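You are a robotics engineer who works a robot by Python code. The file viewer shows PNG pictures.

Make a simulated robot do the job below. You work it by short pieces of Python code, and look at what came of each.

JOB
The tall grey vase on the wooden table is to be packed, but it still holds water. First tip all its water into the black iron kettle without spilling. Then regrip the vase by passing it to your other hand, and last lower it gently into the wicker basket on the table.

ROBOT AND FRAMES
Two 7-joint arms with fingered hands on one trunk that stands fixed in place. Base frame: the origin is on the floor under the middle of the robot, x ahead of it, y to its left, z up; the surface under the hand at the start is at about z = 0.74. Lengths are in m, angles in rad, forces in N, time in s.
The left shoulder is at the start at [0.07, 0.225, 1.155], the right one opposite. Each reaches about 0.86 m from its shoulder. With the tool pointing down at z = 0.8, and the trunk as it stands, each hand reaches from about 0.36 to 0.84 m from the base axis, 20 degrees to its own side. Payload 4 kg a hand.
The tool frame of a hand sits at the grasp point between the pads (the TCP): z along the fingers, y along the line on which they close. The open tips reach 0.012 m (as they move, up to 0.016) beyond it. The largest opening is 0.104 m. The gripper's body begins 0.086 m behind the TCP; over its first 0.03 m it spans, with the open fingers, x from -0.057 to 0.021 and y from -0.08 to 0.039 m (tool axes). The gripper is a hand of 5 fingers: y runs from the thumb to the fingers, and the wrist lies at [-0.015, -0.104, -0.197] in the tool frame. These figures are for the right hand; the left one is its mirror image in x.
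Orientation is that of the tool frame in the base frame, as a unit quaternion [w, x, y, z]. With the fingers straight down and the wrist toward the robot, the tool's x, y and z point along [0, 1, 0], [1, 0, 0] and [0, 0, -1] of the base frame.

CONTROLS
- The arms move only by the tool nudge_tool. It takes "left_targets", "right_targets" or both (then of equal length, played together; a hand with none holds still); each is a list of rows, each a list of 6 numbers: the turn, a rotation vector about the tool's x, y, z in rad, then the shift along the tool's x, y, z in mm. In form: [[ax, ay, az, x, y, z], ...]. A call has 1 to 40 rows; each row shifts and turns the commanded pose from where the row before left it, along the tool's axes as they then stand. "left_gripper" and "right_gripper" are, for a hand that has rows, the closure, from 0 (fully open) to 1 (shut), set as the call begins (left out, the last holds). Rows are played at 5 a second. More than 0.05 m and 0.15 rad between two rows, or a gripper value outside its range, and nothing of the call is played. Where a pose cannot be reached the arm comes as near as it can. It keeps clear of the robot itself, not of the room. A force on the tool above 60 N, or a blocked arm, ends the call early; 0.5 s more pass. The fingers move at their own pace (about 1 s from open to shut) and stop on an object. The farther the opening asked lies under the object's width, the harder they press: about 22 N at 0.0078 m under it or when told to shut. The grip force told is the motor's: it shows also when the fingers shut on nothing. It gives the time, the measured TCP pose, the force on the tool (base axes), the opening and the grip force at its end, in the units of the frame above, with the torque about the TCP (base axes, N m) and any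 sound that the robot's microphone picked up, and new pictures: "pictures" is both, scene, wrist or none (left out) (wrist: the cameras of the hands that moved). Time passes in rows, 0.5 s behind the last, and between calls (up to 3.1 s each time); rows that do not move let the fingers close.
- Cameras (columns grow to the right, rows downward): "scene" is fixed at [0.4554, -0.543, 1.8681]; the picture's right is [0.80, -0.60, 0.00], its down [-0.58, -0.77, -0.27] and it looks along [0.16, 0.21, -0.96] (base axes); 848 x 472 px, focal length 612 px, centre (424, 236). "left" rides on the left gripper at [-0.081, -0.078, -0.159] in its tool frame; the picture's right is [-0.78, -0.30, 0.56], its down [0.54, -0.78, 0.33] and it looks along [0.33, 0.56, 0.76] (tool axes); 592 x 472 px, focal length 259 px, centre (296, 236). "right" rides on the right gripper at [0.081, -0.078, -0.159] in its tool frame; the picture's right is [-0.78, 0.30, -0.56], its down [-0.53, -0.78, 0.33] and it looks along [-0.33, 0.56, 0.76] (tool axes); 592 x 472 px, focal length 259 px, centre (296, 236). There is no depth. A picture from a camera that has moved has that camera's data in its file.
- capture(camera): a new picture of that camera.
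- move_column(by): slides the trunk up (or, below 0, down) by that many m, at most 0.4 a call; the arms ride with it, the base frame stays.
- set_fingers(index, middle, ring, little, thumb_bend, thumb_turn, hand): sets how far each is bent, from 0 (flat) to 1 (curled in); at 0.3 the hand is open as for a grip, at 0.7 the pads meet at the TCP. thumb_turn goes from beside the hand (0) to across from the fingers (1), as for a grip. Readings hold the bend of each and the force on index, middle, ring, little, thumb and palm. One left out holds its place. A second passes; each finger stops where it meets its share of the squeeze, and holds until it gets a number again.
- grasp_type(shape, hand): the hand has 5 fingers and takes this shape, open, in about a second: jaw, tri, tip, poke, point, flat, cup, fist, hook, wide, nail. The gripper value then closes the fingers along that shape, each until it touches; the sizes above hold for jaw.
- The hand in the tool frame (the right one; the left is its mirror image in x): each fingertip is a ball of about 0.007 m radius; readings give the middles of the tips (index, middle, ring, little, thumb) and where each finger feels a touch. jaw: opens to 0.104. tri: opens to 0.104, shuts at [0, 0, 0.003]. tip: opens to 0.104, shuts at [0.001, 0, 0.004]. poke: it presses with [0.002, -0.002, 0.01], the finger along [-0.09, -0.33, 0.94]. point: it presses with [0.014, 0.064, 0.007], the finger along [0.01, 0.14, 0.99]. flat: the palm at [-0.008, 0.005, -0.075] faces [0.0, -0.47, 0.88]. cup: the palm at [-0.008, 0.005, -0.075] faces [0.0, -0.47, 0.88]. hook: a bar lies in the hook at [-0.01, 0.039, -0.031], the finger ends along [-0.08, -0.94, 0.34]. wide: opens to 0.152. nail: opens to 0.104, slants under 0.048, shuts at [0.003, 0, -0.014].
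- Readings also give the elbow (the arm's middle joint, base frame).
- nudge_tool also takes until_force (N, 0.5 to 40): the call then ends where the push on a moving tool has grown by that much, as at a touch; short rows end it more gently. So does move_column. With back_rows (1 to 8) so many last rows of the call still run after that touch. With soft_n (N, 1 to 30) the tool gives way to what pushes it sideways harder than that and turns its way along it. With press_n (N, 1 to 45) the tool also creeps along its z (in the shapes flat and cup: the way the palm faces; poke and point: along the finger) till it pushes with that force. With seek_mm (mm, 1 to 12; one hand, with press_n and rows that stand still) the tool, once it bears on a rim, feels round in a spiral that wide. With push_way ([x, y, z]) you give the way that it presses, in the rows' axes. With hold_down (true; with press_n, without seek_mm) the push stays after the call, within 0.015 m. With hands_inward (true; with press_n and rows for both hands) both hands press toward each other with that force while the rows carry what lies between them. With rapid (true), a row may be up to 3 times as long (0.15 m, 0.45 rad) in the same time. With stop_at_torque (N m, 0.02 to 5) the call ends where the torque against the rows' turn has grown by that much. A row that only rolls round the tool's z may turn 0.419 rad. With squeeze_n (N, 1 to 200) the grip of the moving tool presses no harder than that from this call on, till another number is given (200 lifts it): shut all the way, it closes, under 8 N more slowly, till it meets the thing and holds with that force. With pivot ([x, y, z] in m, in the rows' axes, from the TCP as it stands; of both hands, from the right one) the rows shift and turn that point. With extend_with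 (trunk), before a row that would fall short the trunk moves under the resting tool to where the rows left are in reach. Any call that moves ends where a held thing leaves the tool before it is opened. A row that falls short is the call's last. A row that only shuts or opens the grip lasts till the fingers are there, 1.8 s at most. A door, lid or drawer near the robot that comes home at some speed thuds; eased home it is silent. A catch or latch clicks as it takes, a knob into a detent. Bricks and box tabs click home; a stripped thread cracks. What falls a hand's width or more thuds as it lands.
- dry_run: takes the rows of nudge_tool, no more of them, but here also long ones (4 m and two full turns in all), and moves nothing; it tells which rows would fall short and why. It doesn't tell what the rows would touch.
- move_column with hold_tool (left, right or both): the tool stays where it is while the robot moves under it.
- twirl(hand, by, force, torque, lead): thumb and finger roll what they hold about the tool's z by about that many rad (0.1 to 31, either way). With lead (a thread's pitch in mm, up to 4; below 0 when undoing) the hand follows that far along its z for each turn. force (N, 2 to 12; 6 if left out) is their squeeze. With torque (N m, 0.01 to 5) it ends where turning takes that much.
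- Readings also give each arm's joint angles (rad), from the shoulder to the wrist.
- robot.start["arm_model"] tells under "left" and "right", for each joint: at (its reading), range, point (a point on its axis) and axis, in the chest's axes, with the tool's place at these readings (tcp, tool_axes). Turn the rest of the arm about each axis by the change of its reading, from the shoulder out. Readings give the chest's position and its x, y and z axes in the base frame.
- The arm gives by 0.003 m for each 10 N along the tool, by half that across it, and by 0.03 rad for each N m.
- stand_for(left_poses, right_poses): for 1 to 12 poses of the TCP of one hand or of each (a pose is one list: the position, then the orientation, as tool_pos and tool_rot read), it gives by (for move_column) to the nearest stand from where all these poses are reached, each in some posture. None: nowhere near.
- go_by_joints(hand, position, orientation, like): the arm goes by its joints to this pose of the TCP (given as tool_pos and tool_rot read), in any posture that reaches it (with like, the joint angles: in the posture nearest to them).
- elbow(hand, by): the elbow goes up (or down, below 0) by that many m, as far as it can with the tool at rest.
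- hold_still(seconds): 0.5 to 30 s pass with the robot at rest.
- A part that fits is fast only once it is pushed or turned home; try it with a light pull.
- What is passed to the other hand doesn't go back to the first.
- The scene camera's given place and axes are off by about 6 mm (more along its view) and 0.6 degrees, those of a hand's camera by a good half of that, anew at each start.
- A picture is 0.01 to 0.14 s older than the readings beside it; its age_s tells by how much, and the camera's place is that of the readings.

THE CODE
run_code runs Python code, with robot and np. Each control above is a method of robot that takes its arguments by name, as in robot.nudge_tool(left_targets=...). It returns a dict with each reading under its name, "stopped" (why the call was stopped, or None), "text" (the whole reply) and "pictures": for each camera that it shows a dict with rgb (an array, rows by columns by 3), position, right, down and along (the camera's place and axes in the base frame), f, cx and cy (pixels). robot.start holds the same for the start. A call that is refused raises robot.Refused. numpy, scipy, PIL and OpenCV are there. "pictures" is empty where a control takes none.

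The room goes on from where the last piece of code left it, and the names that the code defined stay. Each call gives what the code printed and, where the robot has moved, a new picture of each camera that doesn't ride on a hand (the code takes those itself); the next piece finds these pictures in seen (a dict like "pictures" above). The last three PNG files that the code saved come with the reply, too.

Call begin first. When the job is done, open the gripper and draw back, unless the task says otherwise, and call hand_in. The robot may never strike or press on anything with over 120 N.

Request:
begin()

```text
The code runs in /workdir/runs/start0.
t: 0.0
left_tool_pos: [0.5486, -0.1003, 1.2141]
left_tool_rot: [0.0, 0.706, 0.708, 0.0]
left_contact_force: [-0.1, 0.0, 0.2]
left_wrist_torque: [0.01, -0.02, -0.05]
left_opening: 0.1036
left_grip_force: 0.1
left_shape: jaw
left_bend: [0.3, 0.3, 0.3, 0.3, 0.3, 0.97]
left_finger forces: [0.0, 0.0, 0.0, 0.1, 0.0, 0.1]
left_fingertips: [[-0.006, 0.0581, 0.0035], [0.0112, 0.0588, 0.0031], [0.0287, 0.0602, 0.0002], [0.0431, 0.0573, -0.0193], [-0.0002, -0.0588, 0.0026]]
left_joint angles: [1.731, -0.176, -0.881, 1.211, 0.771, -2.011, 1.023]
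left_elbow: [0.3845, 0.1544, 1.2168]
right_tool_pos: [0.3947, -0.4148, 1.1281]
right_tool_rot: [0.0, 0.707, 0.707, 0.0]
right_contact_force: [0.0, 0.3, 0.4]
right_wrist_torque: [0.0, -0.02, 0.01]
right_opening: 0.1036
right_grip_force: 0.1
right_shape: jaw
right_bend: [0.3, 0.3, 0.3, 0.3, 0.3, 0.97]
right_finger forces: [0.0, 0.0, 0.0, 0.1, 0.0, 0.0]
right_fingertips: [[0.0065, 0.0584, 0.0026], [-0.0109, 0.0591, 0.004], [-0.0282, 0.0593, 0.0008], [-0.043, 0.0566, -0.019], [0.0004, -0.059, 0.0011]]
right_joint angles: [0.649, 2.053, -0.318, 2.129, 1.859, -1.072, 0.403]
right_elbow: [-0.0032, -0.5195, 1.2827]
trunk travel left (down, up): [-0.65, 0.29]
chest position: [0.0005, -0.0008, 1.1538]
chest axes: [[1.0, 0.0004, -0.0002], [-0.0004, 1.0, 0.0002], [0.0002, -0.0002, 1.0]]
at 0 s; pictures: scene
```

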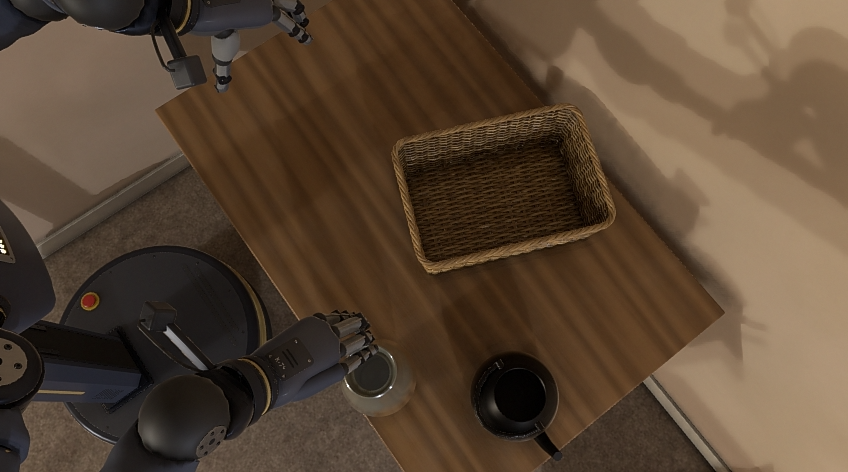

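```python
import numpy as np, cv2, json
from PIL import Image
print({k:(v if k!='pictures' else list(v)) for k,v in robot.start.items() if k!='text'})
for c in ['scene','left','right']:
    r=robot.capture(camera=c)
    p=r['pictures'][c]
    print(c,{k:v for k,v in p.items() if k!='rgb'})
    im=Image.fromarray(p['rgb']); im=im.resize((im.width*2,im.height*2),Image.LANCZOS); im.save(f'{c}0.png')
```

```text
{'stopped': None, 't': 0.0, 'left_tool_pos': [0.5486, -0.1003, 1.2141], 'left_tool_rot': [0.0, 0.706, 0.708, 0.0], 'left_contact_force': [-0.1, 0.0, 0.2], 'left_wrist_torque': [0.01, -0.02, -0.05], 'left_opening': 0.1036, 'left_grip_force': 0.1, 'left_shape': 'jaw', 'left_bend': [0.3, 0.3, 0.3, 0.3, 0.3, 0.97], 'left_finger forces': [0.0, 0.0, 0.0, 0.1, 0.0, 0.1], 'left_fingertips': [[-0.006, 0.0581, 0.0035], [0.0112, 0.0588, 0.0031], [0.0287, 0.0602, 0.0002], [0.0431, 0.0573, -0.0193], [-0.0002, -0.0588, 0.0026]], 'left_joint angles': [1.731, -0.176, -0.881, 1.211, 0.771, -2.011, 1.023], 'left_elbow': [0.3845, 0.1544, 1.2168], 'right_tool_pos': [0.3947, -0.4148, 1.1281], 'right_tool_rot': [0.0, 0.707, 0.707, 0.0], 'right_contact_force': [0.0, 0.3, 0.4], 'right_wrist_torque': [0.0, -0.02, 0.01], 'right_opening': 0.1036, 'right_grip_force': 0.1, 'right_shape': 'jaw', 'right_bend': [0.3, 0.3, 0.3, 0.3, 0.3, 0.97], 'right_finger forces': [0.0, 0.0, 0.0, 0.1, 0.0, 0.0], 'right_fingertips': [[0.0065, 0.0584, 0.0026], [-0.0109, 0.0591, 0.004], [-0.0282, 0.0593, 0.0008], [-0.043, 0.0566, -0.019], [0.0004, -0.059, 0.0011]], 'right_joint angles': [0.649, 2.053, -0.318, 2.129, 1.859, -1.072, 0.403], 'right_elbow': [-0.0032, -0.5195, 1.2827], 'trunk travel left (down, up)': [-0.65, 0.29], 'chest position': [0.0005, -0.0008, 1.1538], 'chest axes': [[1.0, 0.0004, -0.0002], [-0.0004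, 1.0, 0.0002], [0.0002, -0.0002, 1.0]], 'pictures': ['scene', 'right', 'left'], 'arm_model': {'left': {'at': [1.73224, -0.17645, -0.88087, 1.21126, 0.77056, -2.0101, 1.02294], 'range': [[-1.15192, 2.96706], [-0.40143, 2.56563], [-2.56563, 2.56563], [0.03491, 2.51327], [-2.86234, 2.86234], [-2.00713, 2.00713], [-3.00197, 3.00197]], 'point': [[0.0698, 0.1553, 0.0], [0.0698, 0.2253, 0.0], [0.166, 0.2079, 0.0157], [0.3857, 0.1521, 0.0644], [0.4176, 0.0776, 0.125], [0.4431, -0.0853, 0.2564], [0.4762, -0.0852, 0.2125]], 'axis': [[0.0, -1.0, 0.0002], [-0.1608, 0.0002, 0.987], [-0.9716, 0.1756, -0.1584], [0.0137, -0.6267, -0.7791], [-0.121, 0.7724, -0.6235], [-0.6815, -0.5213, -0.5136], [-0.6018, -0.0002, 0.7987]], 'slides': [False, False, False, False, False, False, False], 'tcp': [0.5475, -0.1002, 0.0591], 'tool_axes': [[-0.0006, 1.0, -0.0002], [1.0, 0.0006, -0.0001], [-0.0001, -0.0002, -1.0]]}, 'right': {'at': [0.64856, 2.05338, -0.31817, 2.12895, 1.85878, -1.07163, 0.40387], 'range': [[-1.15192, 2.96706], [-0.40143, 2.56563], [-2.56563, 2.56563], [0.03491, 2.51327], [-2.86234, 2.86234], [-2.00713, 2.00713], [-3.00197, 3.00197]], 'point': [[0.0698, -0.1547, 0.0001], [0.0698, -0.2247, 0.0001], [0.0421, -0.3124, 0.0368], [-0.0042, -0.5199, 0.1293], [0.0933, -0.5022, 0.1496], [0.2899, -0.4292, 0.1714], [0.323, -0.4292, 0.1275]], 'axis': [[0.0, -1.0, 0.0002], [-0.7968, -0.0001, -0.6042], [-0.2804, -0.8858, 0.3699], [-0.2592, 0.4409, 0.8593], [0.9325, 0.3461, 0.1036], [0.3149, -0.9193, 0.2361], [0.6018, 0.001, -0.7987]], 'slides': [False, False, False, False, False, False, False], 'tcp': [0.3943, -0.414, -0.0258], 'tool_axes': [[-0.0012, 1.0, 0.0003], [1.0, 0.0012, -0.0001], [-0.0001, 0.0003, -1.0]]}}}
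scene {'position': array([ 0.4554, -0.543 ,  1.8681]), 'right': array([ 0.7992, -0.601 ,  0.    ]), 'down': array([-0.5791, -0.7701, -0.2674]), 'along': array([ 0.1607,  0.2137, -0.9636]), 'f': 611.7, 'cx': 424.0, 'cy': 236.0, 'age_s': 0.049}
left {'position': array([ 0.47 , -0.181,  1.372]), 'right': array([-0.2954, -0.7767, -0.5563]), 'down': array([-0.7769,  0.5343, -0.3333]), 'along': array([ 0.5561,  0.3337, -0.7613]), 'f': 258.9, 'cx': 296.0, 'cy': 236.0, 'age_s': 0.03}
right {'position': array([ 0.3163, -0.3342,  1.2883]), 'right': array([ 0.2977, -0.7762,  0.5558]), 'down': array([-0.7764, -0.5356, -0.3322]), 'along': array([ 0.5554, -0.3326, -0.7621]), 'f': 258.9, 'cx': 296.0, 'cy': 236.0, 'age_s': 0.02}
at 0 s; pictures: scene0.png, left0.png, right0.png
```

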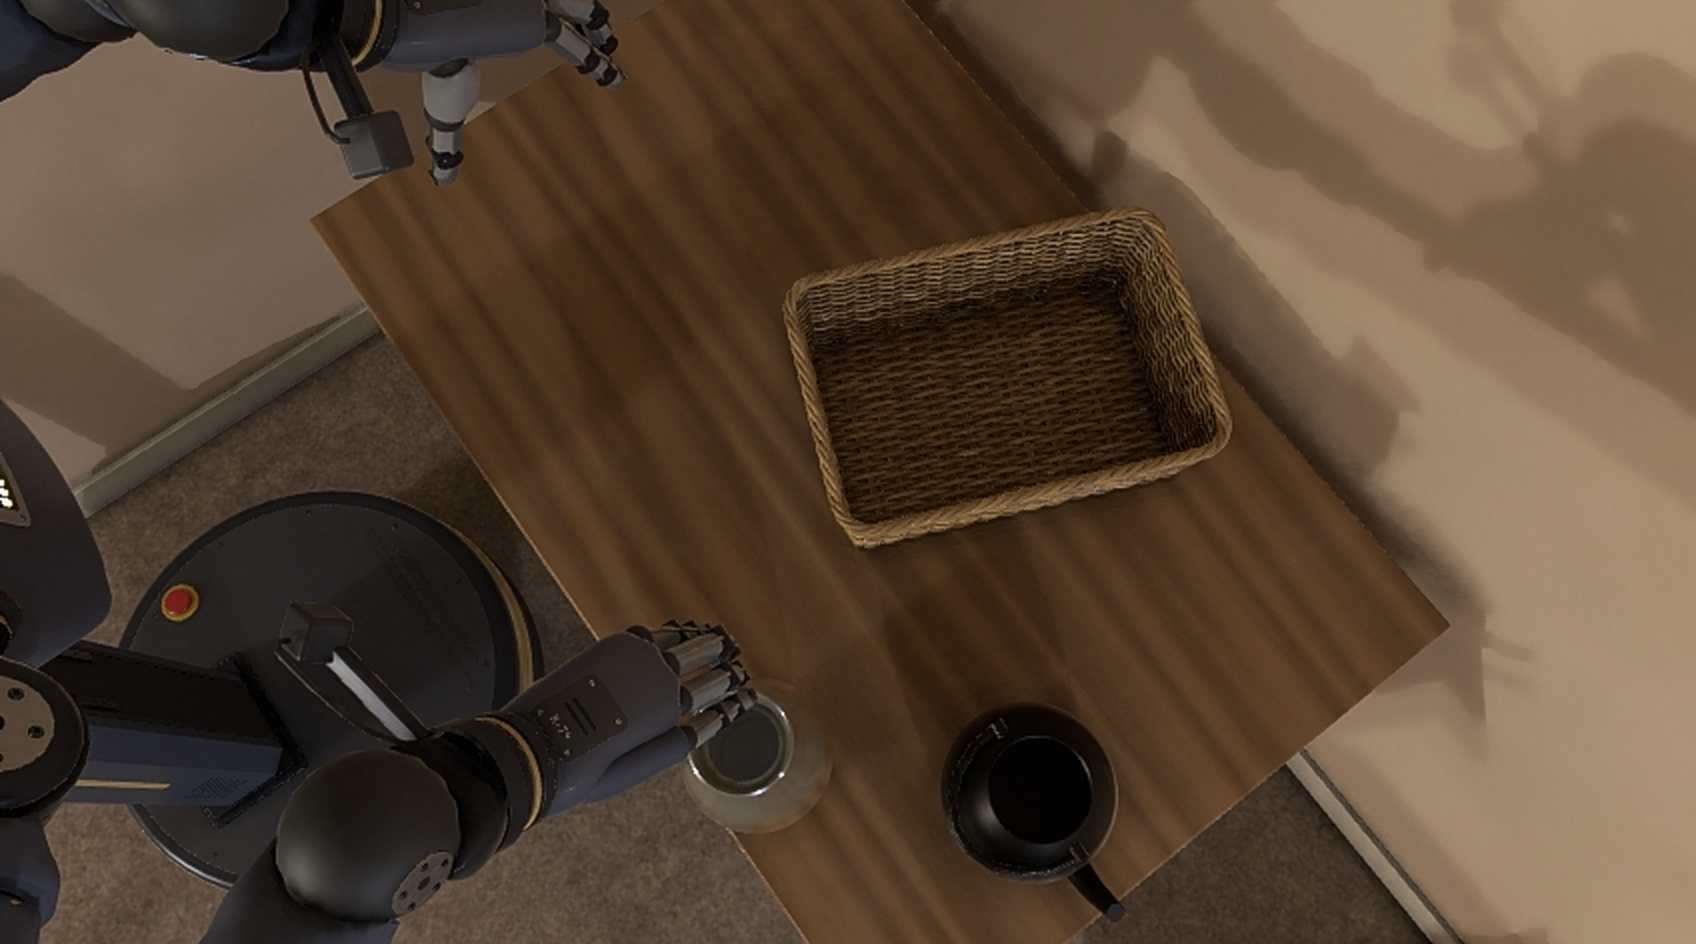

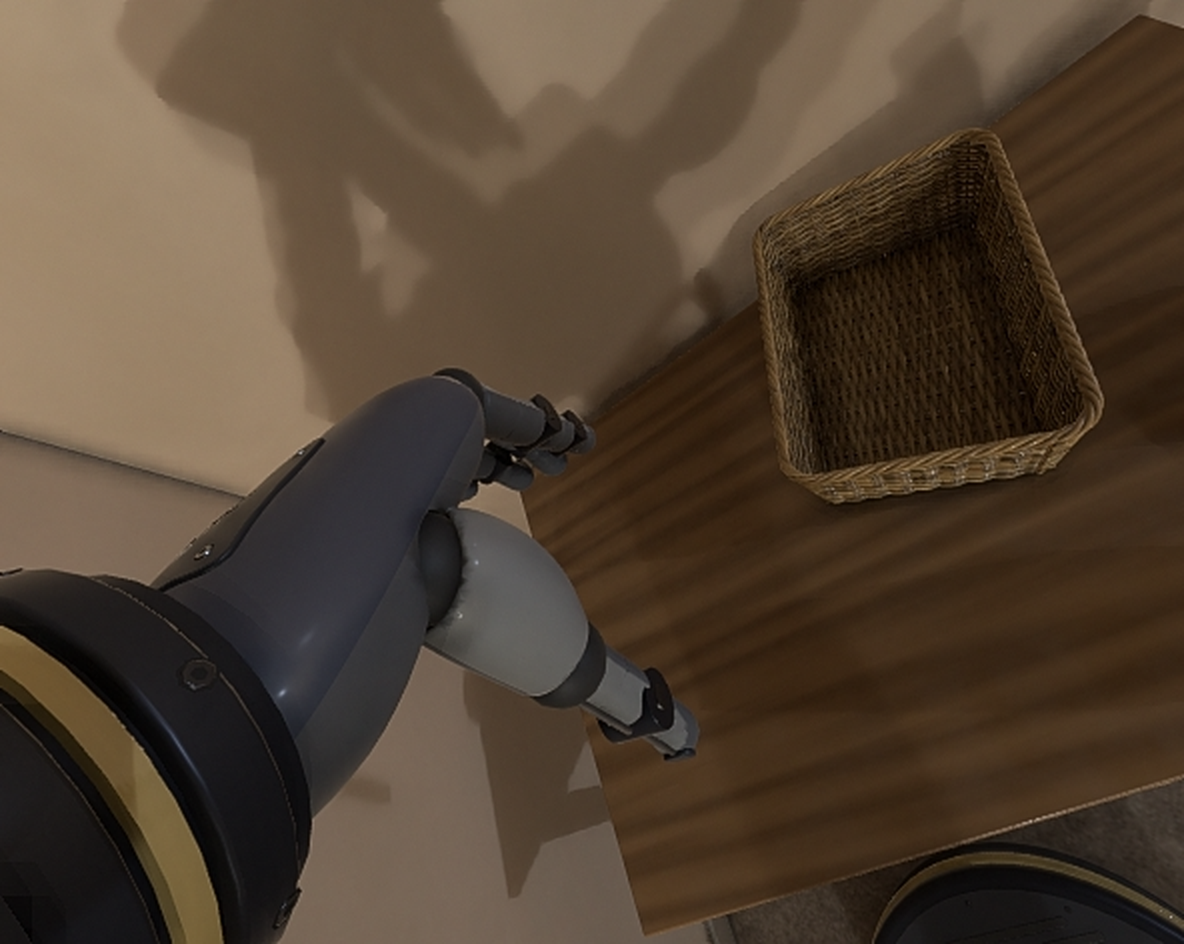

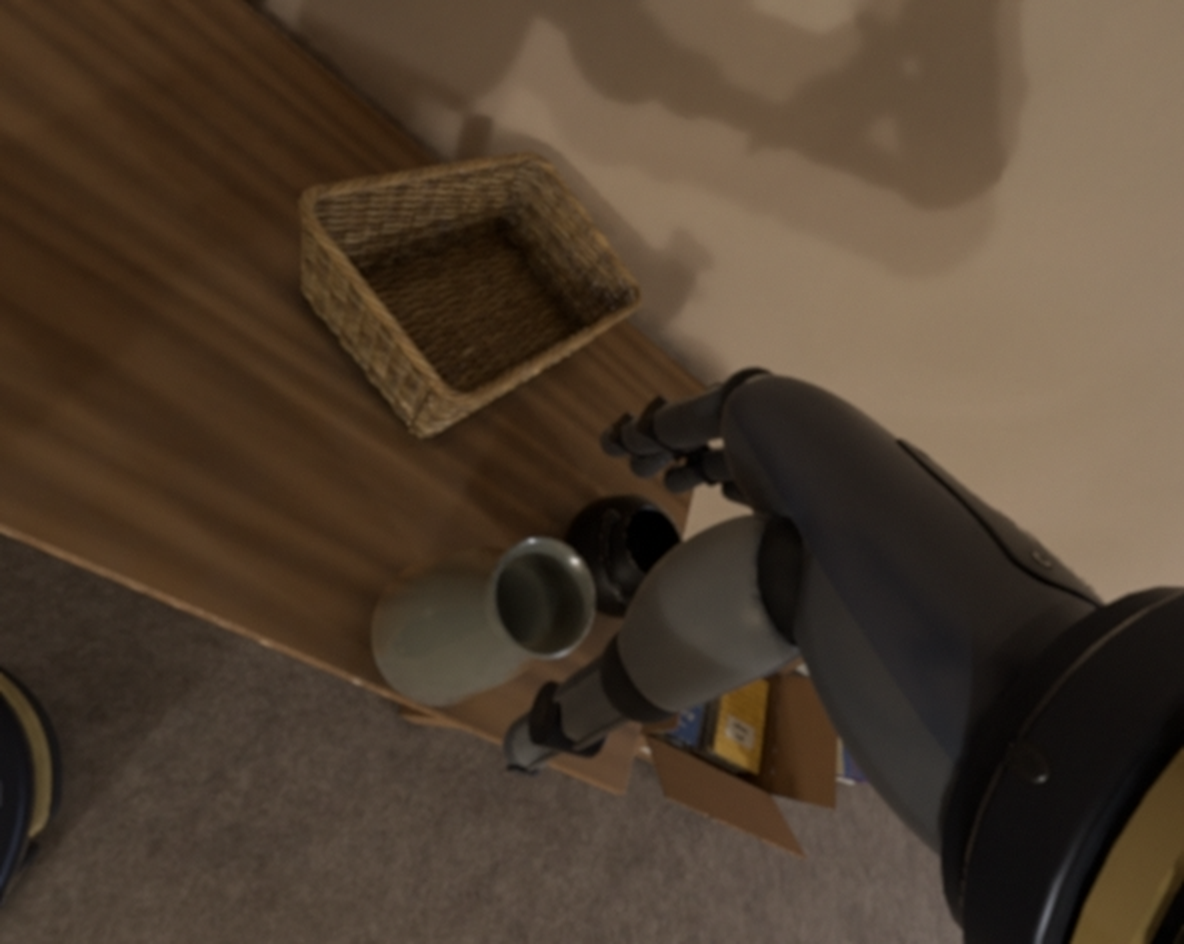

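```python
from scipy.spatial.transform import Rotation as Rot
np.set_printoptions(precision=4,suppress=True,linewidth=160)
P0={c:robot.capture(camera=c)['pictures'][c] for c in ['scene','left','right']}
def ray(p,u,v):
    d=p['along']+p['right']*(u-p['cx'])/p['f']+p['down']*(v-p['cy'])/p['f']
    return np.array(p['position']),d/np.linalg.norm(d)
def onz(p,u,v,z):
    o,d=ray(p,u,v); return o+d*(z-o[2])/d[2]
def proj(p,X):
    X=np.asarray(X,float)-p['position']
    z=X@p['along']
    return np.stack([p['cx']+p['f']*(X@p['right'])/z,p['cy']+p['f']*(X@p['down'])/z],-1)
def tri(obs):
    A=np.zeros((3,3));b=np.zeros(3)
    for p,u,v in obs:
        o,d=ray(p,u,v);M=np.eye(3)-np.outer(d,d);A+=M;b+=M@o
    X=np.linalg.solve(A,b)
    return X,[np.linalg.norm(np.cross(X-ray(p,u,v)[0],ray(p,u,v)[1])) for p,u,v in obs]
def crop(p,box,s,name,gamma=1.0):
    a=p['rgb'].astype(float)/255
    a=(a**gamma*255).astype(np.uint8)
    im=Image.fromarray(a).crop(box); im=im.resize((int(im.width*s),int(im.height*s)),Image.BICUBIC); im.save(name); return im
S,L,R=P0['scene'],P0['left'],P0['right']
print('vase mouth',tri([(S,371,372),(R,271,299)]))
print('table corner far right',tri([(S,724.5,312.5),(L,570,7.5)]))
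print('table corner near left',tri([(S,155,109),(L,322,467)]))
for s,l,r in [((396,141),(393,236),(153,96)),((431,271),(550,205),(227,202)),((613,220),(495,66),(319,148)),((573,105),(379,117),(268,78))]:
    print('basket',tri([(S,*s),(L,*l),(R,*r)]))
crop(S,(320,300,600,472),5,'a.png',0.55)
crop(R,(160,220,400,400),5,'b.png',0.55)
```

```text
vase mouth (array([ 0.4249, -0.4614,  0.9965]), [np.float64(0.0016271816123430056), np.float64(0.0016271816123432233)])
table corner far right (array([ 0.9973, -0.7369,  0.762 ]), [np.float64(0.008526866076332785), np.float64(0.008526866076332686)])
table corner near left (array([0.3709, 0.2455, 0.7346]), [np.float64(0.007118715104061166), np.float64(0.007118715104061132)])
basket (array([ 0.6867, -0.1591,  0.8862]), [np.float64(0.0033139236231410655), np.float64(0.005898604025454947), np.float64(0.0028327152416482)])
basket (array([ 0.6021, -0.371 ,  0.8671]), [np.float64(0.008699055275656184), np.float64(0.011625879410339816), np.float64(0.010520512326611012)])
basket (array([ 0.894 , -0.4898,  0.8792]), [np.float64(0.003726401690094206), np.float64(0.0028259095126376204), np.float64(0.0056048365007642445)])
basket (array([ 0.9847, -0.284 ,  0.8732]), [np.float64(0.004572262215261466), np.float64(0.0033494238045595507), np.float64(0.0022175627008772744)])
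at 0 s; pictures: a.png, b.png
```

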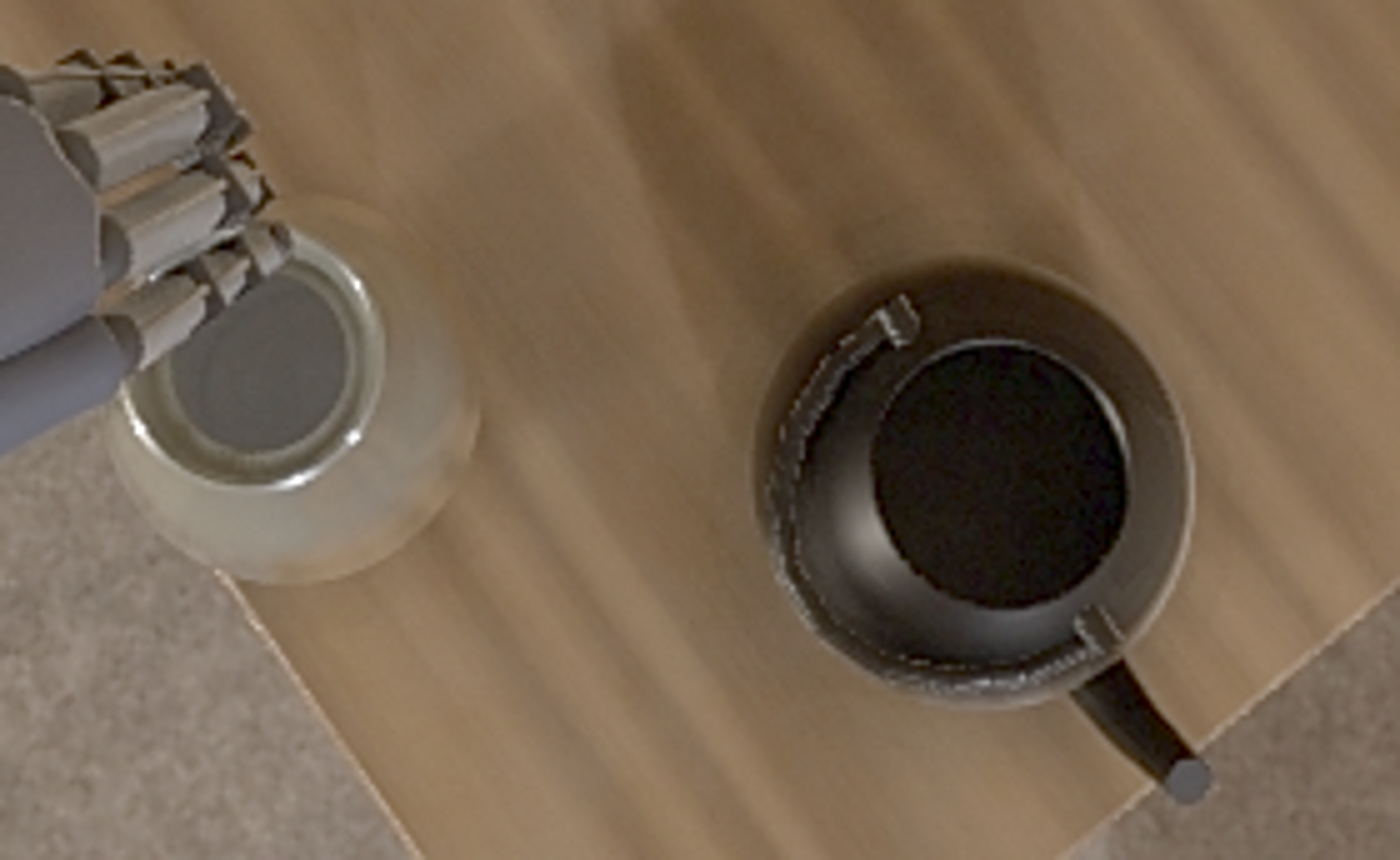

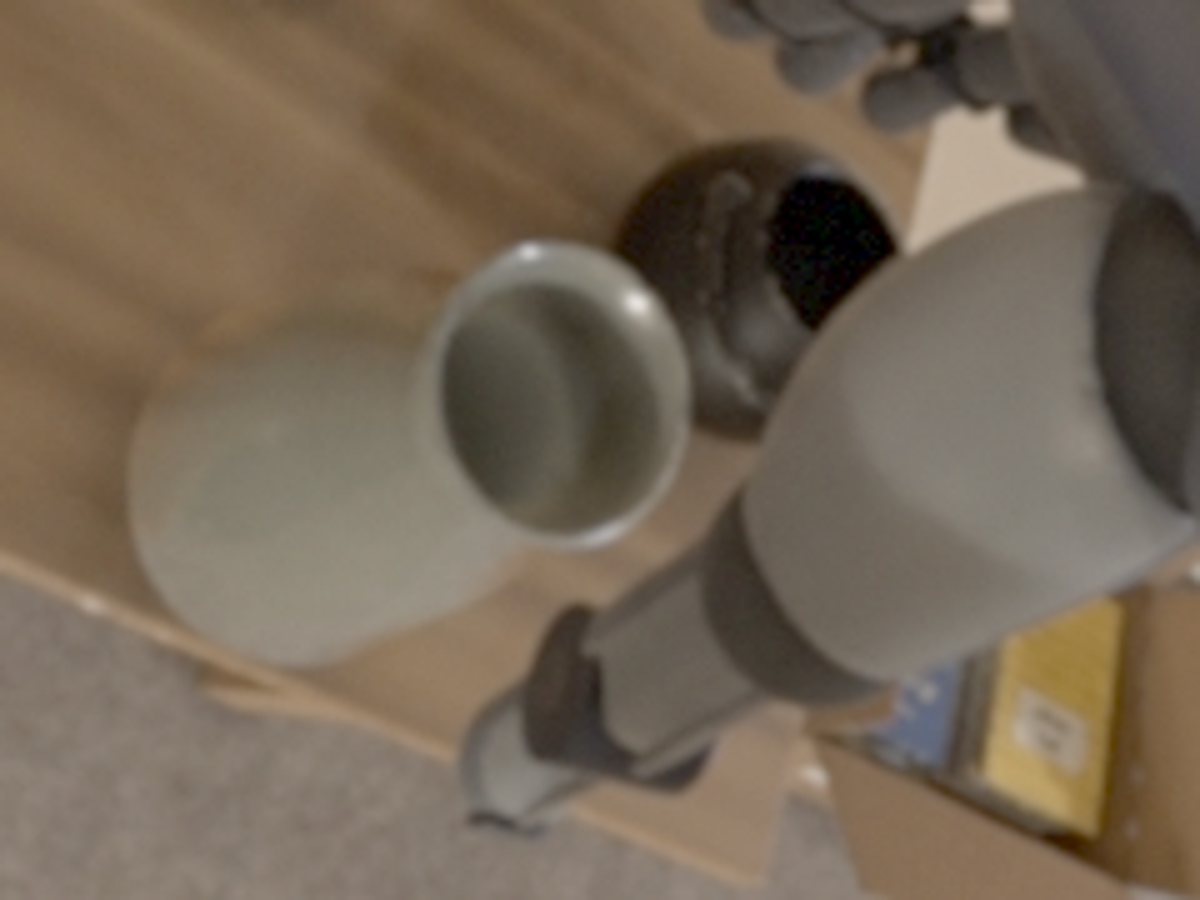

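```python
from scipy.optimize import least_squares
ST={'r':robot.start}
def q2R(q): return Rot.from_quat([q[1],q[2],q[3],q[0]]).as_matrix()
def R2q(R):
    q=Rot.from_matrix(R).as_quat(); return [float(q[3]),float(q[0]),float(q[1]),float(q[2])]
CUR=dict(robot.start)
def upd(r):
    for k,v in r.items():
        if k not in('pictures','text'): CUR[k]=v
    return r
def pose(h): return np.array(CUR[h+'_tool_pos']),q2R(CUR[h+'_tool_rot'])
def rv(v): return Rot.from_rotvec(v).as_matrix()
def Rz(a): return rv([0,0,np.radians(a)])
def Rx(a): return rv([np.radians(a),0,0])
def Ry(a): return rv([0,np.radians(a),0])
def interp(p0,R0,p1,R1,n,smooth=True):
    w=Rot.from_matrix(R0.T@R1).as_rotvec();out=[]
    for i in range(1,n+1):
        s=i/n
        if smooth: s=0.5-0.5*np.cos(np.pi*s)
        out.append((p0+(p1-p0)*s,R0@rv(w*s)))
    return out
def rows_from(p0,R0,path):
    rows=[];p,R=p0,R0
    for p1,R1 in path:
        rows.append([float(x) for x in np.r_[Rot.from_matrix(R.T@R1).as_rotvec(),R.T@(p1-p)*1000]]);p,R=p1,R1
    return rows
def plan(h,p1,R1=None,v=0.025,w=0.08,n=None,smooth=True):
    p0,R0=pose(h);p1=np.array(p1,float)
    if R1 is None:R1=R0
    a=np.linalg.norm(Rot.from_matrix(R0.T@R1).as_rotvec())
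    if n is None: n=int(max(2,np.ceil(max(np.linalg.norm(p1-p0)/v,a/w)*(1.57 if smooth else 1))))
    return rows_from(p0,R0,interp(p0,R0,p1,R1,n,smooth))
def show(r,h):
    ks=['tool_pos','tool_rot','contact_force','wrist_torque','opening','grip_force','finger forces','joint angles','elbow']
    print('t',r.get('t'),'stopped',r.get('stopped'),'|',' '.join(f"{k}={r.get(h+'_'+k)}" for k in ks))
    for k in r:
        if 'sound' in k or 'heard' in k: print(k,r[k])
def play(h,rows,quiet=False,**kw):
    for i in range(0,len(rows),40):
        r=upd(robot.nudge_tool(**{h+'_targets':rows[i:i+40]},**kw))
        if r['stopped']: break
    if not quiet: show(r,h)
    return r
def move(h,p1,R1=None,v=0.025,w=0.08,n=None,smooth=True,**kw):
    return play(h,plan(h,p1,R1,v,w,n,smooth),**kw)
AM=robot.start['arm_model']
def fk(h,q,chest=None,pts=False):
    m=AM[h];Rm=np.eye(3);t=np.zeros(3);J=[]
    if chest is None: chest=np.array(CUR['chest position'])
    for i in range(7):
        a=np.array(m['axis'][i]);a=a/np.linalg.norm(a);c=np.array(m['point'][i])
        J.append(Rm@c+t+chest)
        Ri=rv(a*(q[i]-m['at'][i]))
        t=t+Rm@(c-Ri@c);Rm=Rm@Ri
    p=Rm@np.array(m['tcp'])+t+chest;R=Rm@np.array(m['tool_axes']).T
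    return (p,R,np.array(J)) if pts else (p,R)
def ik(h,p,R,q0,chest=None,reg=0.003):
    m=AM[h];lo,hi=np.array(m['range']).T
    q0=np.clip(np.array(q0,float),lo+1e-3,hi-1e-3)
    def f(q):
        pp,RR=fk(h,q,chest)
        return np.r_[pp-p,0.2*Rot.from_matrix(RR.T@R).as_rotvec(),reg*(q-q0)]
    s=least_squares(f,q0,bounds=(lo,hi))
    e=f(s.x);return s.x,np.linalg.norm(e[:3]),np.linalg.norm(e[3:6])/0.2
def side(h,yaw):
    # tool z horizontal at heading yaw (deg), index finger on top
    z=np.array([np.cos(np.radians(yaw)),np.sin(np.radians(yaw)),0]);x=np.array([0,0,1.]) if h=='right' else np.array([0,0,-1.])
    return np.stack([x,np.cross(z,x),z],1)
for h in['left','right']:
    p,R,J=fk(h,CUR[h+'_joint angles'],pts=True);print(h,p,pose(h)[0],np.abs(R-pose(h)[1]).max());print(J)
for yaw in [-60,-75,-90,-105]:
    Rl=side('left',yaw)
    print(yaw,ik('left',np.array([0.45,-0.15,1.0]),Rl,CUR['left_joint angles']))
r=robot.dry_run(left_targets=plan('left',[0.45,-0.15,1.0],side('left',-90)));print(r['text'])
```

```text
left [ 0.5481 -0.1006  1.2122] [ 0.5486 -0.1003  1.2141] 0.002289406774839143
[[ 0.0703  0.1545  1.1538]
 [ 0.0703  0.2245  1.1538]
 [ 0.1665  0.2071  1.1694]
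 [ 0.3863  0.1514  1.2178]
 [ 0.4183  0.077   1.2784]
 [ 0.4441 -0.0859  1.4097]
 [ 0.4771 -0.0858  1.3657]]
right [ 0.3948 -0.4147  1.1281] [ 0.3947 -0.4148  1.1281] 0.002165947415631528
[[ 0.0703 -0.1555  1.1539]
 [ 0.0703 -0.2255  1.1539]
 [ 0.0426 -0.3132  1.1906]
 [-0.0037 -0.5208  1.283 ]
 [ 0.0938 -0.503   1.3033]
 [ 0.2904 -0.43    1.3253]
 [ 0.3235 -0.4299  1.2814]]
-60 (array([ 0.7159,  0.1936, -1.4608,  2.0732, -0.7156, -1.3157,  2.8328]), np.float64(9.436815863132489e-05), np.float64(0.001044577469336169))
-75 (array([-0.0927, -0.2265, -0.6179,  2.1015,  0.0858, -0.6004,  1.2612]), np.float64(8.620561327372884e-05), np.float64(0.0008736080583169509))
-90 (array([ 0.103 , -0.0601, -0.5714,  2.0447,  0.5813, -0.6773,  1.1028]), np.float64(6.921287680138444e-05), np.float64(0.0006209650771158075))
-105 (array([ 0.2018, -0.096 , -0.4332,  1.9113,  1.0435, -0.9006,  0.7509]), np.float64(6.124171919972831e-05), np.float64(0.0005560978518669847))
every row is in reach
left fingertips at the last pose, as now bent (base frame): [[0.507, -0.153, 1.006], [0.508, -0.154, 0.989], [0.509, -0.15, 0.972], [0.506, -0.131, 0.957], [0.39, -0.152, 1.0]]
at 0 s; pictures: scene
```

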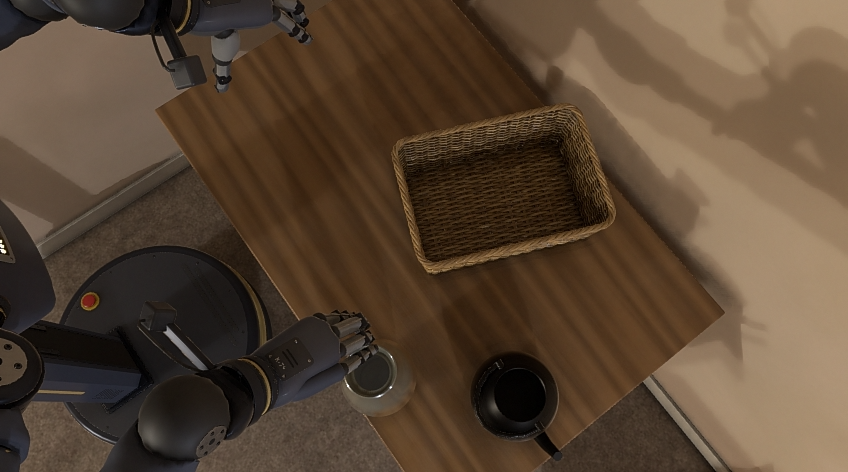

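```python
move('left',[0.45,-0.15,1.0],side('left',-90))
def cap(c):
    r=upd(robot.capture(camera=c)); return r['pictures'][c]
L1=cap('left');crop(L1,(0,0,592,472),2,'a.png',0.7)
move('left',[0.46,-0.27,0.86],side('left',-100))
L2=cap('left');crop(L2,(0,0,592,472),2,'b.png',0.7)
```

```text
t 6.6 stopped None | tool_pos=[0.4485, -0.1486, 1.0001] tool_rot=[0.5, 0.5, 0.499, -0.5] contact_force=[0.9, -0.4, 0.1] wrist_torque=[-0.05, -0.02, -0.01] opening=0.1036 grip_force=0.1 finger forces=[0.0, 0.1, 0.0, 0.0, 0.0, 0.0] joint angles=[0.456, 0.309, -0.97, 2.046, 0.065, -0.483, 2.054] elbow=[0.2185, 0.3116, 0.874]
t 9.3 stopped None | tool_pos=[0.4604, -0.2712, 0.8594] tool_rot=[0.456, 0.541, 0.455, -0.54] contact_force=[0.9, -0.5, -0.3] wrist_torque=[-0.02, -0.02, -0.01] opening=0.1036 grip_force=0.1 finger forces=[0.0, 0.0, 0.0, 0.1, 0.1, 0.0] joint angles=[0.511, 0.01, -1.154, 1.326, 0.084, 0.03, 1.957] elbow=[0.2404, 0.2113, 0.8698]
at 9 s; pictures: scene, a.png, b.png
```

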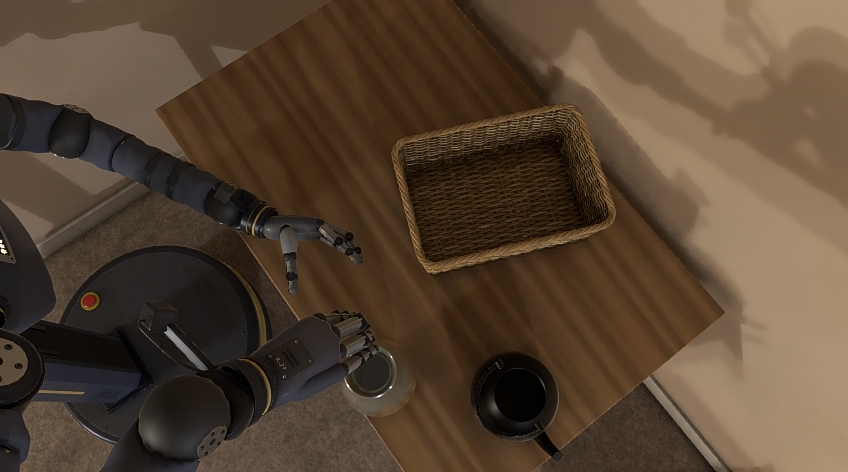

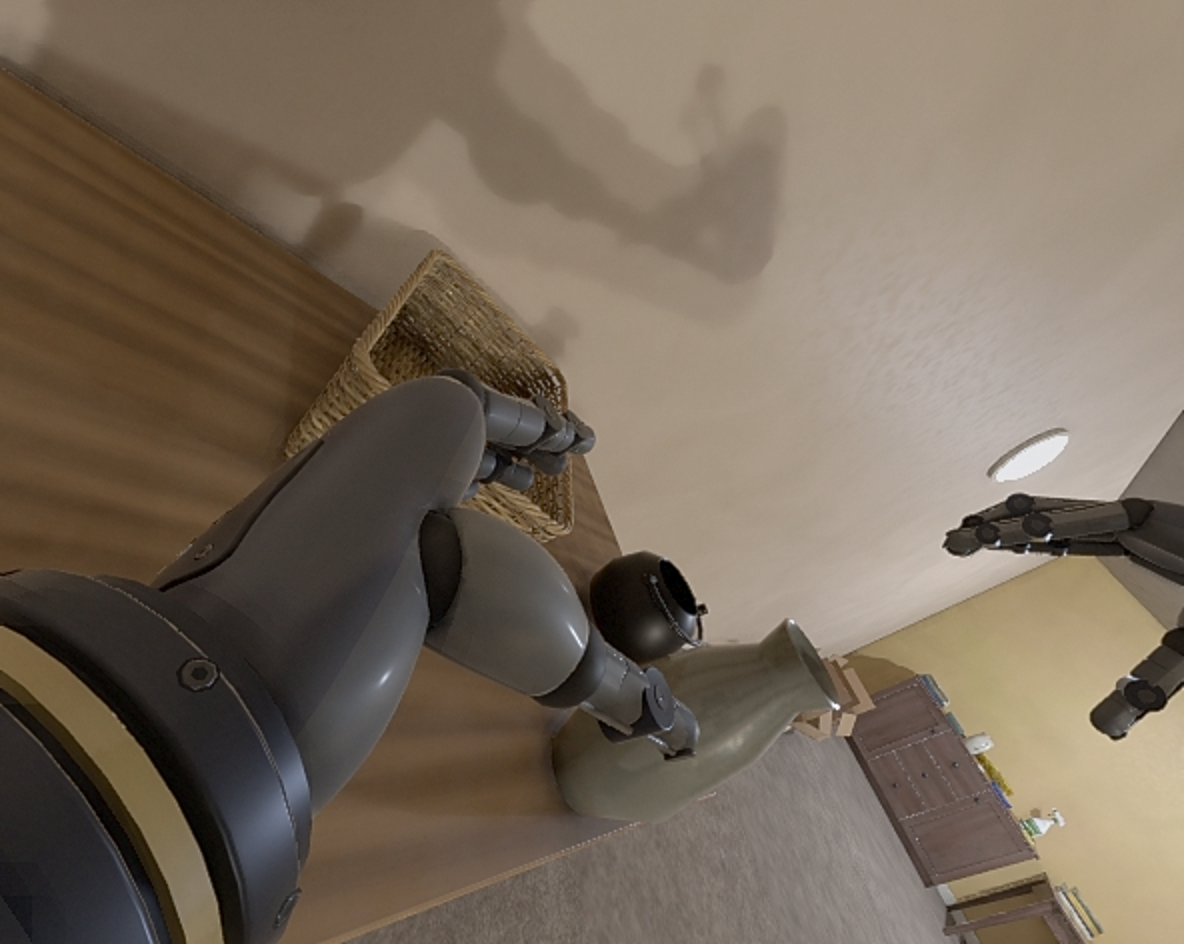

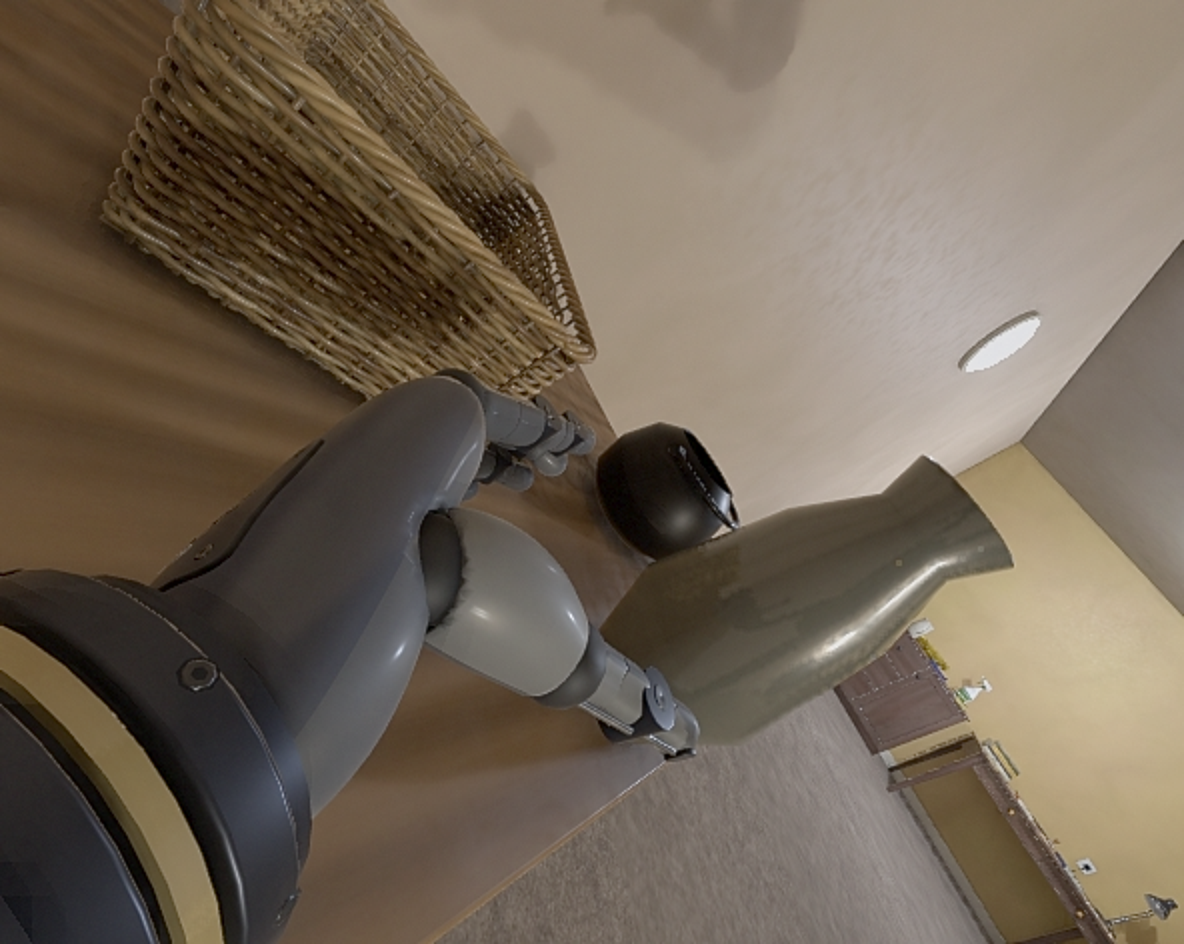

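```python
from PIL import ImageDraw
def rect(p,c,name,hw=0.12,z0=0.72,z1=1.04,s=3000,gamma=0.6,grid=0.02):
    # warp onto the vertical plane through c that faces the camera
    c=np.array([c[0],c[1],0.]);d=c-p['position'];d[2]=0;D=np.linalg.norm(d);d/=D;rt=np.array([d[1],-d[0],0])
    W=int(2*hw*s);H=int((z1-z0)*s)
    a,z=np.meshgrid(np.arange(W)/s-hw,z1-np.arange(H)/s)
    X=c+a[...,None]*rt+z[...,None]*np.array([0,0,1.])
    uv=proj(p,X).astype(np.float32)
    im=cv2.remap(((p['rgb']/255.)**gamma*255).astype(np.uint8),uv[...,0]-0.5,uv[...,1]-0.5,cv2.INTER_CUBIC)
    im=Image.fromarray(im);dr=ImageDraw.Draw(im)
    for zz in np.arange(np.ceil(z0/grid)*grid,z1,grid):
        y=(z1-zz)*s;dr.line([(0,y),(W,y)],fill=(0,200,255),width=1);dr.text((2,y-11),f'{zz:.2f}',fill=(255,255,0))
    for aa in np.arange(-np.floor(hw/grid)*grid,hw,grid):
        x=(aa+hw)*s;dr.line([(x,0),(x,H)],fill=(0,200,255),width=1);dr.text((x+2,2),f'{aa:.2f}',fill=(255,255,0))
    if name: im.save(name)
    print('dist',D,'right',rt,'camz',p['position'][2]);return im
move('left',[0.42,-0.25,0.84],side('left',-120))
L3=cap('left');crop(L3,(0,0,592,472),2,'c.png',0.7)
_=rect(L3,(0.425,-0.461),'a.png');_=rect(L2,(0.425,-0.461),'b.png')
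```

```text
t 11.1 stopped None | tool_pos=[0.4173, -0.2498, 0.841] tool_rot=[-0.352, -0.61, -0.353, 0.616] contact_force=[0.5, -1.2, 0.2] wrist_torque=[0.02, -0.01, 0.02] opening=0.1041 grip_force=0.1 finger forces=[0.0, 0.0, 0.1, 0.0, 0.0, 0.0] joint angles=[0.801, 0.113, -1.532, 1.225, 0.126, 0.377, 2.267] elbow=[0.3112, 0.2433, 0.9249]
dist 0.3878511699092837 right [-0.9999  0.0162  0.    ] camz 0.9215
dist 0.3593966749985314 right [-0.9992 -0.0406  0.    ] camz 0.9407
at 11 s; pictures: scene, c.png, a.png, b.png
```

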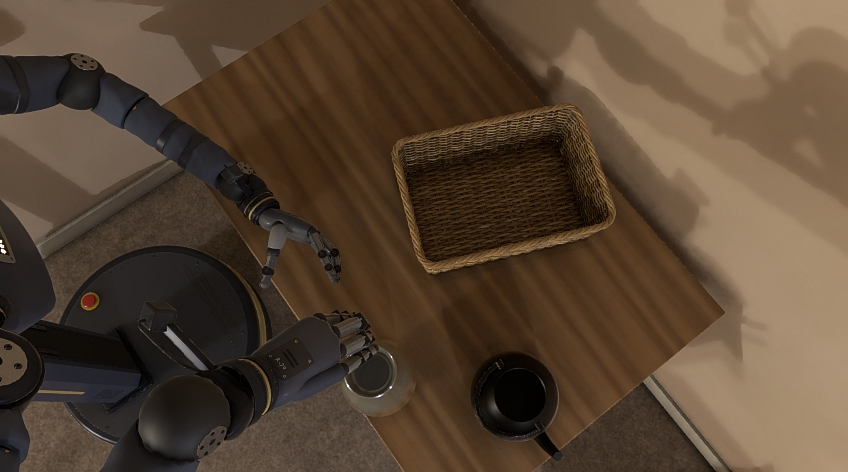

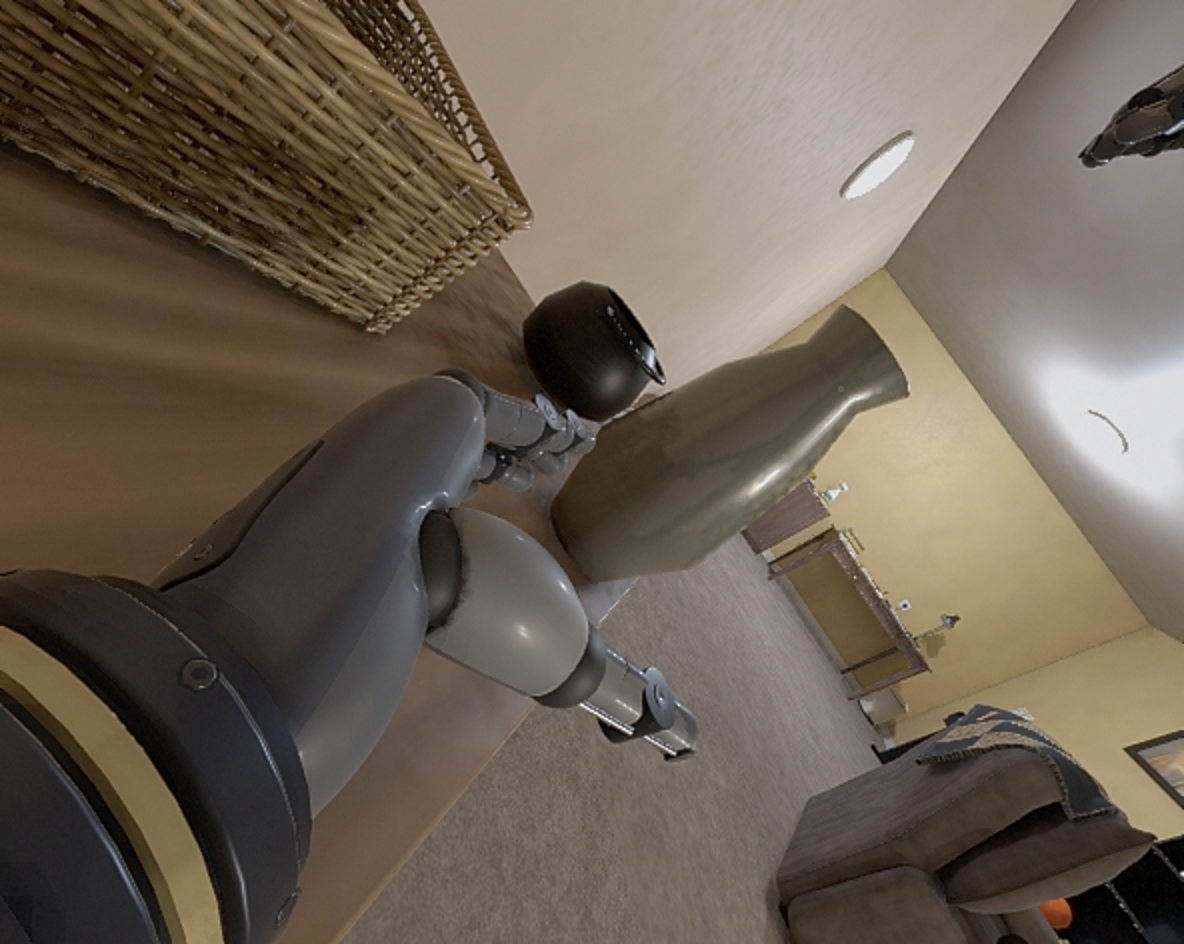

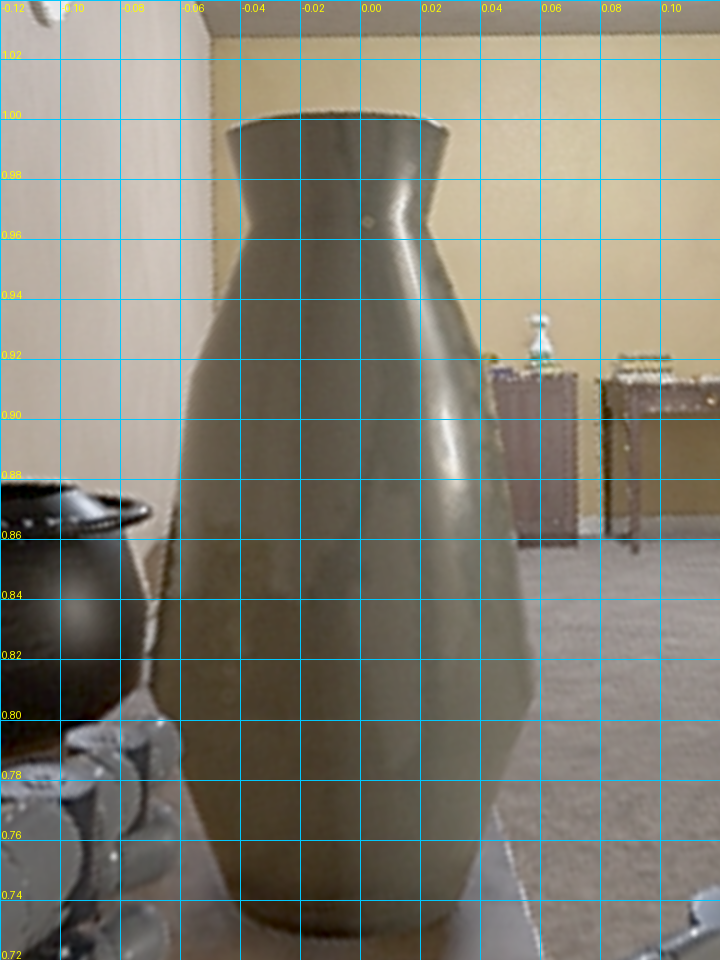

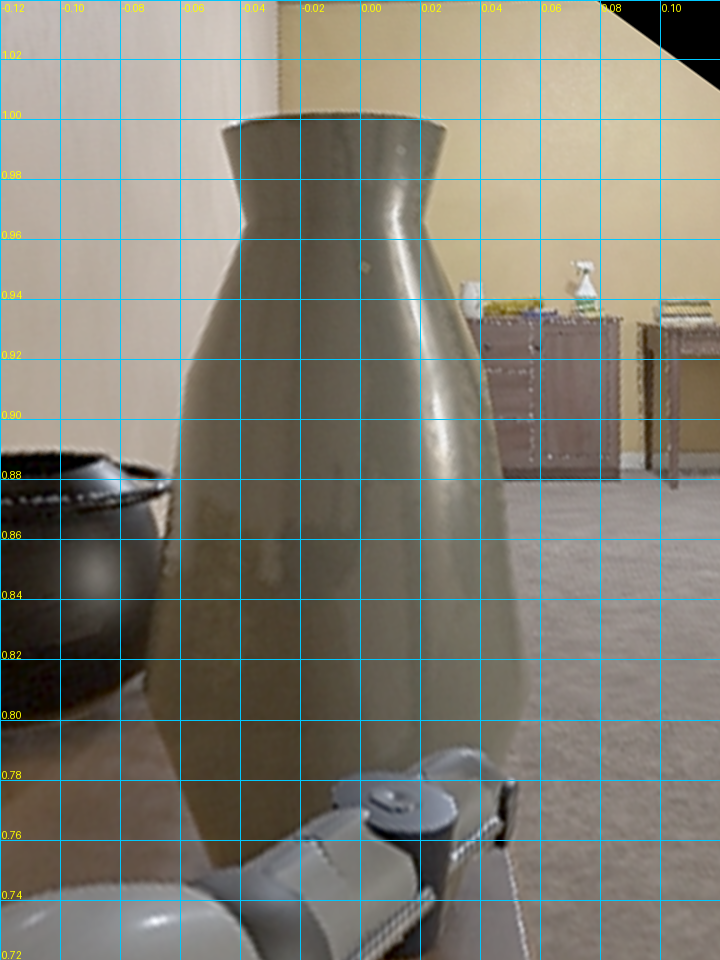

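```python
S=cap('scene')
for z in [0.84,0.86,0.88]: print(z,onz(S,520.2,395.2,z))
print(tri([(S,520.2,395.2),(L1,339,293),(L2,353,229.5)]))
k=onz(S,520.2,395.2,0.86)
a=rect(L2,k,None,hw=0.12,z0=0.72,z1=0.92,gamma=0.45);b=rect(L3,k,None,hw=0.12,z0=0.72,z1=0.92,gamma=0.45)
im=Image.new('RGB',(a.width*2,a.height));im.paste(a,(0,0));im.paste(b,(a.width,0));im.save('a.png')
def top(p,z,x0,x1,y0,y1,name,s=2000,gamma=0.6,grid=0.05):
    # picture: up = +x, left = +y
    W=int((y1-y0)*s);H=int((x1-x0)*s)
    y,x=np.meshgrid(y1-np.arange(W)/s,x1-np.arange(H)/s)
    uv=proj(p,np.stack([x,y,np.full_like(x,z)],-1)).astype(np.float32)
    im=Image.fromarray(cv2.remap(((p['rgb']/255.)**gamma*255).astype(np.uint8),uv[...,0]-0.5,uv[...,1]-0.5,cv2.INTER_CUBIC));dr=ImageDraw.Draw(im)
    for xx in np.arange(np.ceil(x0/grid)*grid,x1,grid):
        v=(x1-xx)*s;dr.line([(0,v),(W,v)],fill=(0,200,255));dr.text((2,v-11),f'{xx:.2f}',fill=(255,255,0))
    for yy in np.arange(np.ceil(y0/grid)*grid,y1,grid):
        u=(y1-yy)*s;dr.line([(u,0),(u,H)],fill=(0,200,255));dr.text((u+2,2),f'{yy:.2f}',fill=(255,255,0))
    if name: im.save(name)
    return im
_=top(S,0.878,0.55,1.03,-0.55,-0.1,'b.png');_=top(S,0.752,0.55,1.03,-0.55,-0.1,'c.png',gamma=0.45)
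```

```text
0.84 [ 0.5904 -0.6238  0.84  ]
0.86 [ 0.5878 -0.6223  0.86  ]
0.88 [ 0.5852 -0.6207  0.88  ]
(array([ 0.5959, -0.6197,  0.8614]), [np.float64(0.008603454153340432), np.float64(0.0028186643625319236), np.float64(0.006452768683901303)])
dist 0.5497694873211576 right [-0.9465 -0.3226  0.    ] camz 0.9407
dist 0.5709306606155126 right [-0.9617 -0.2741  0.    ] camz 0.9215
at 11 s; pictures: a.png, b.png, c.png
```

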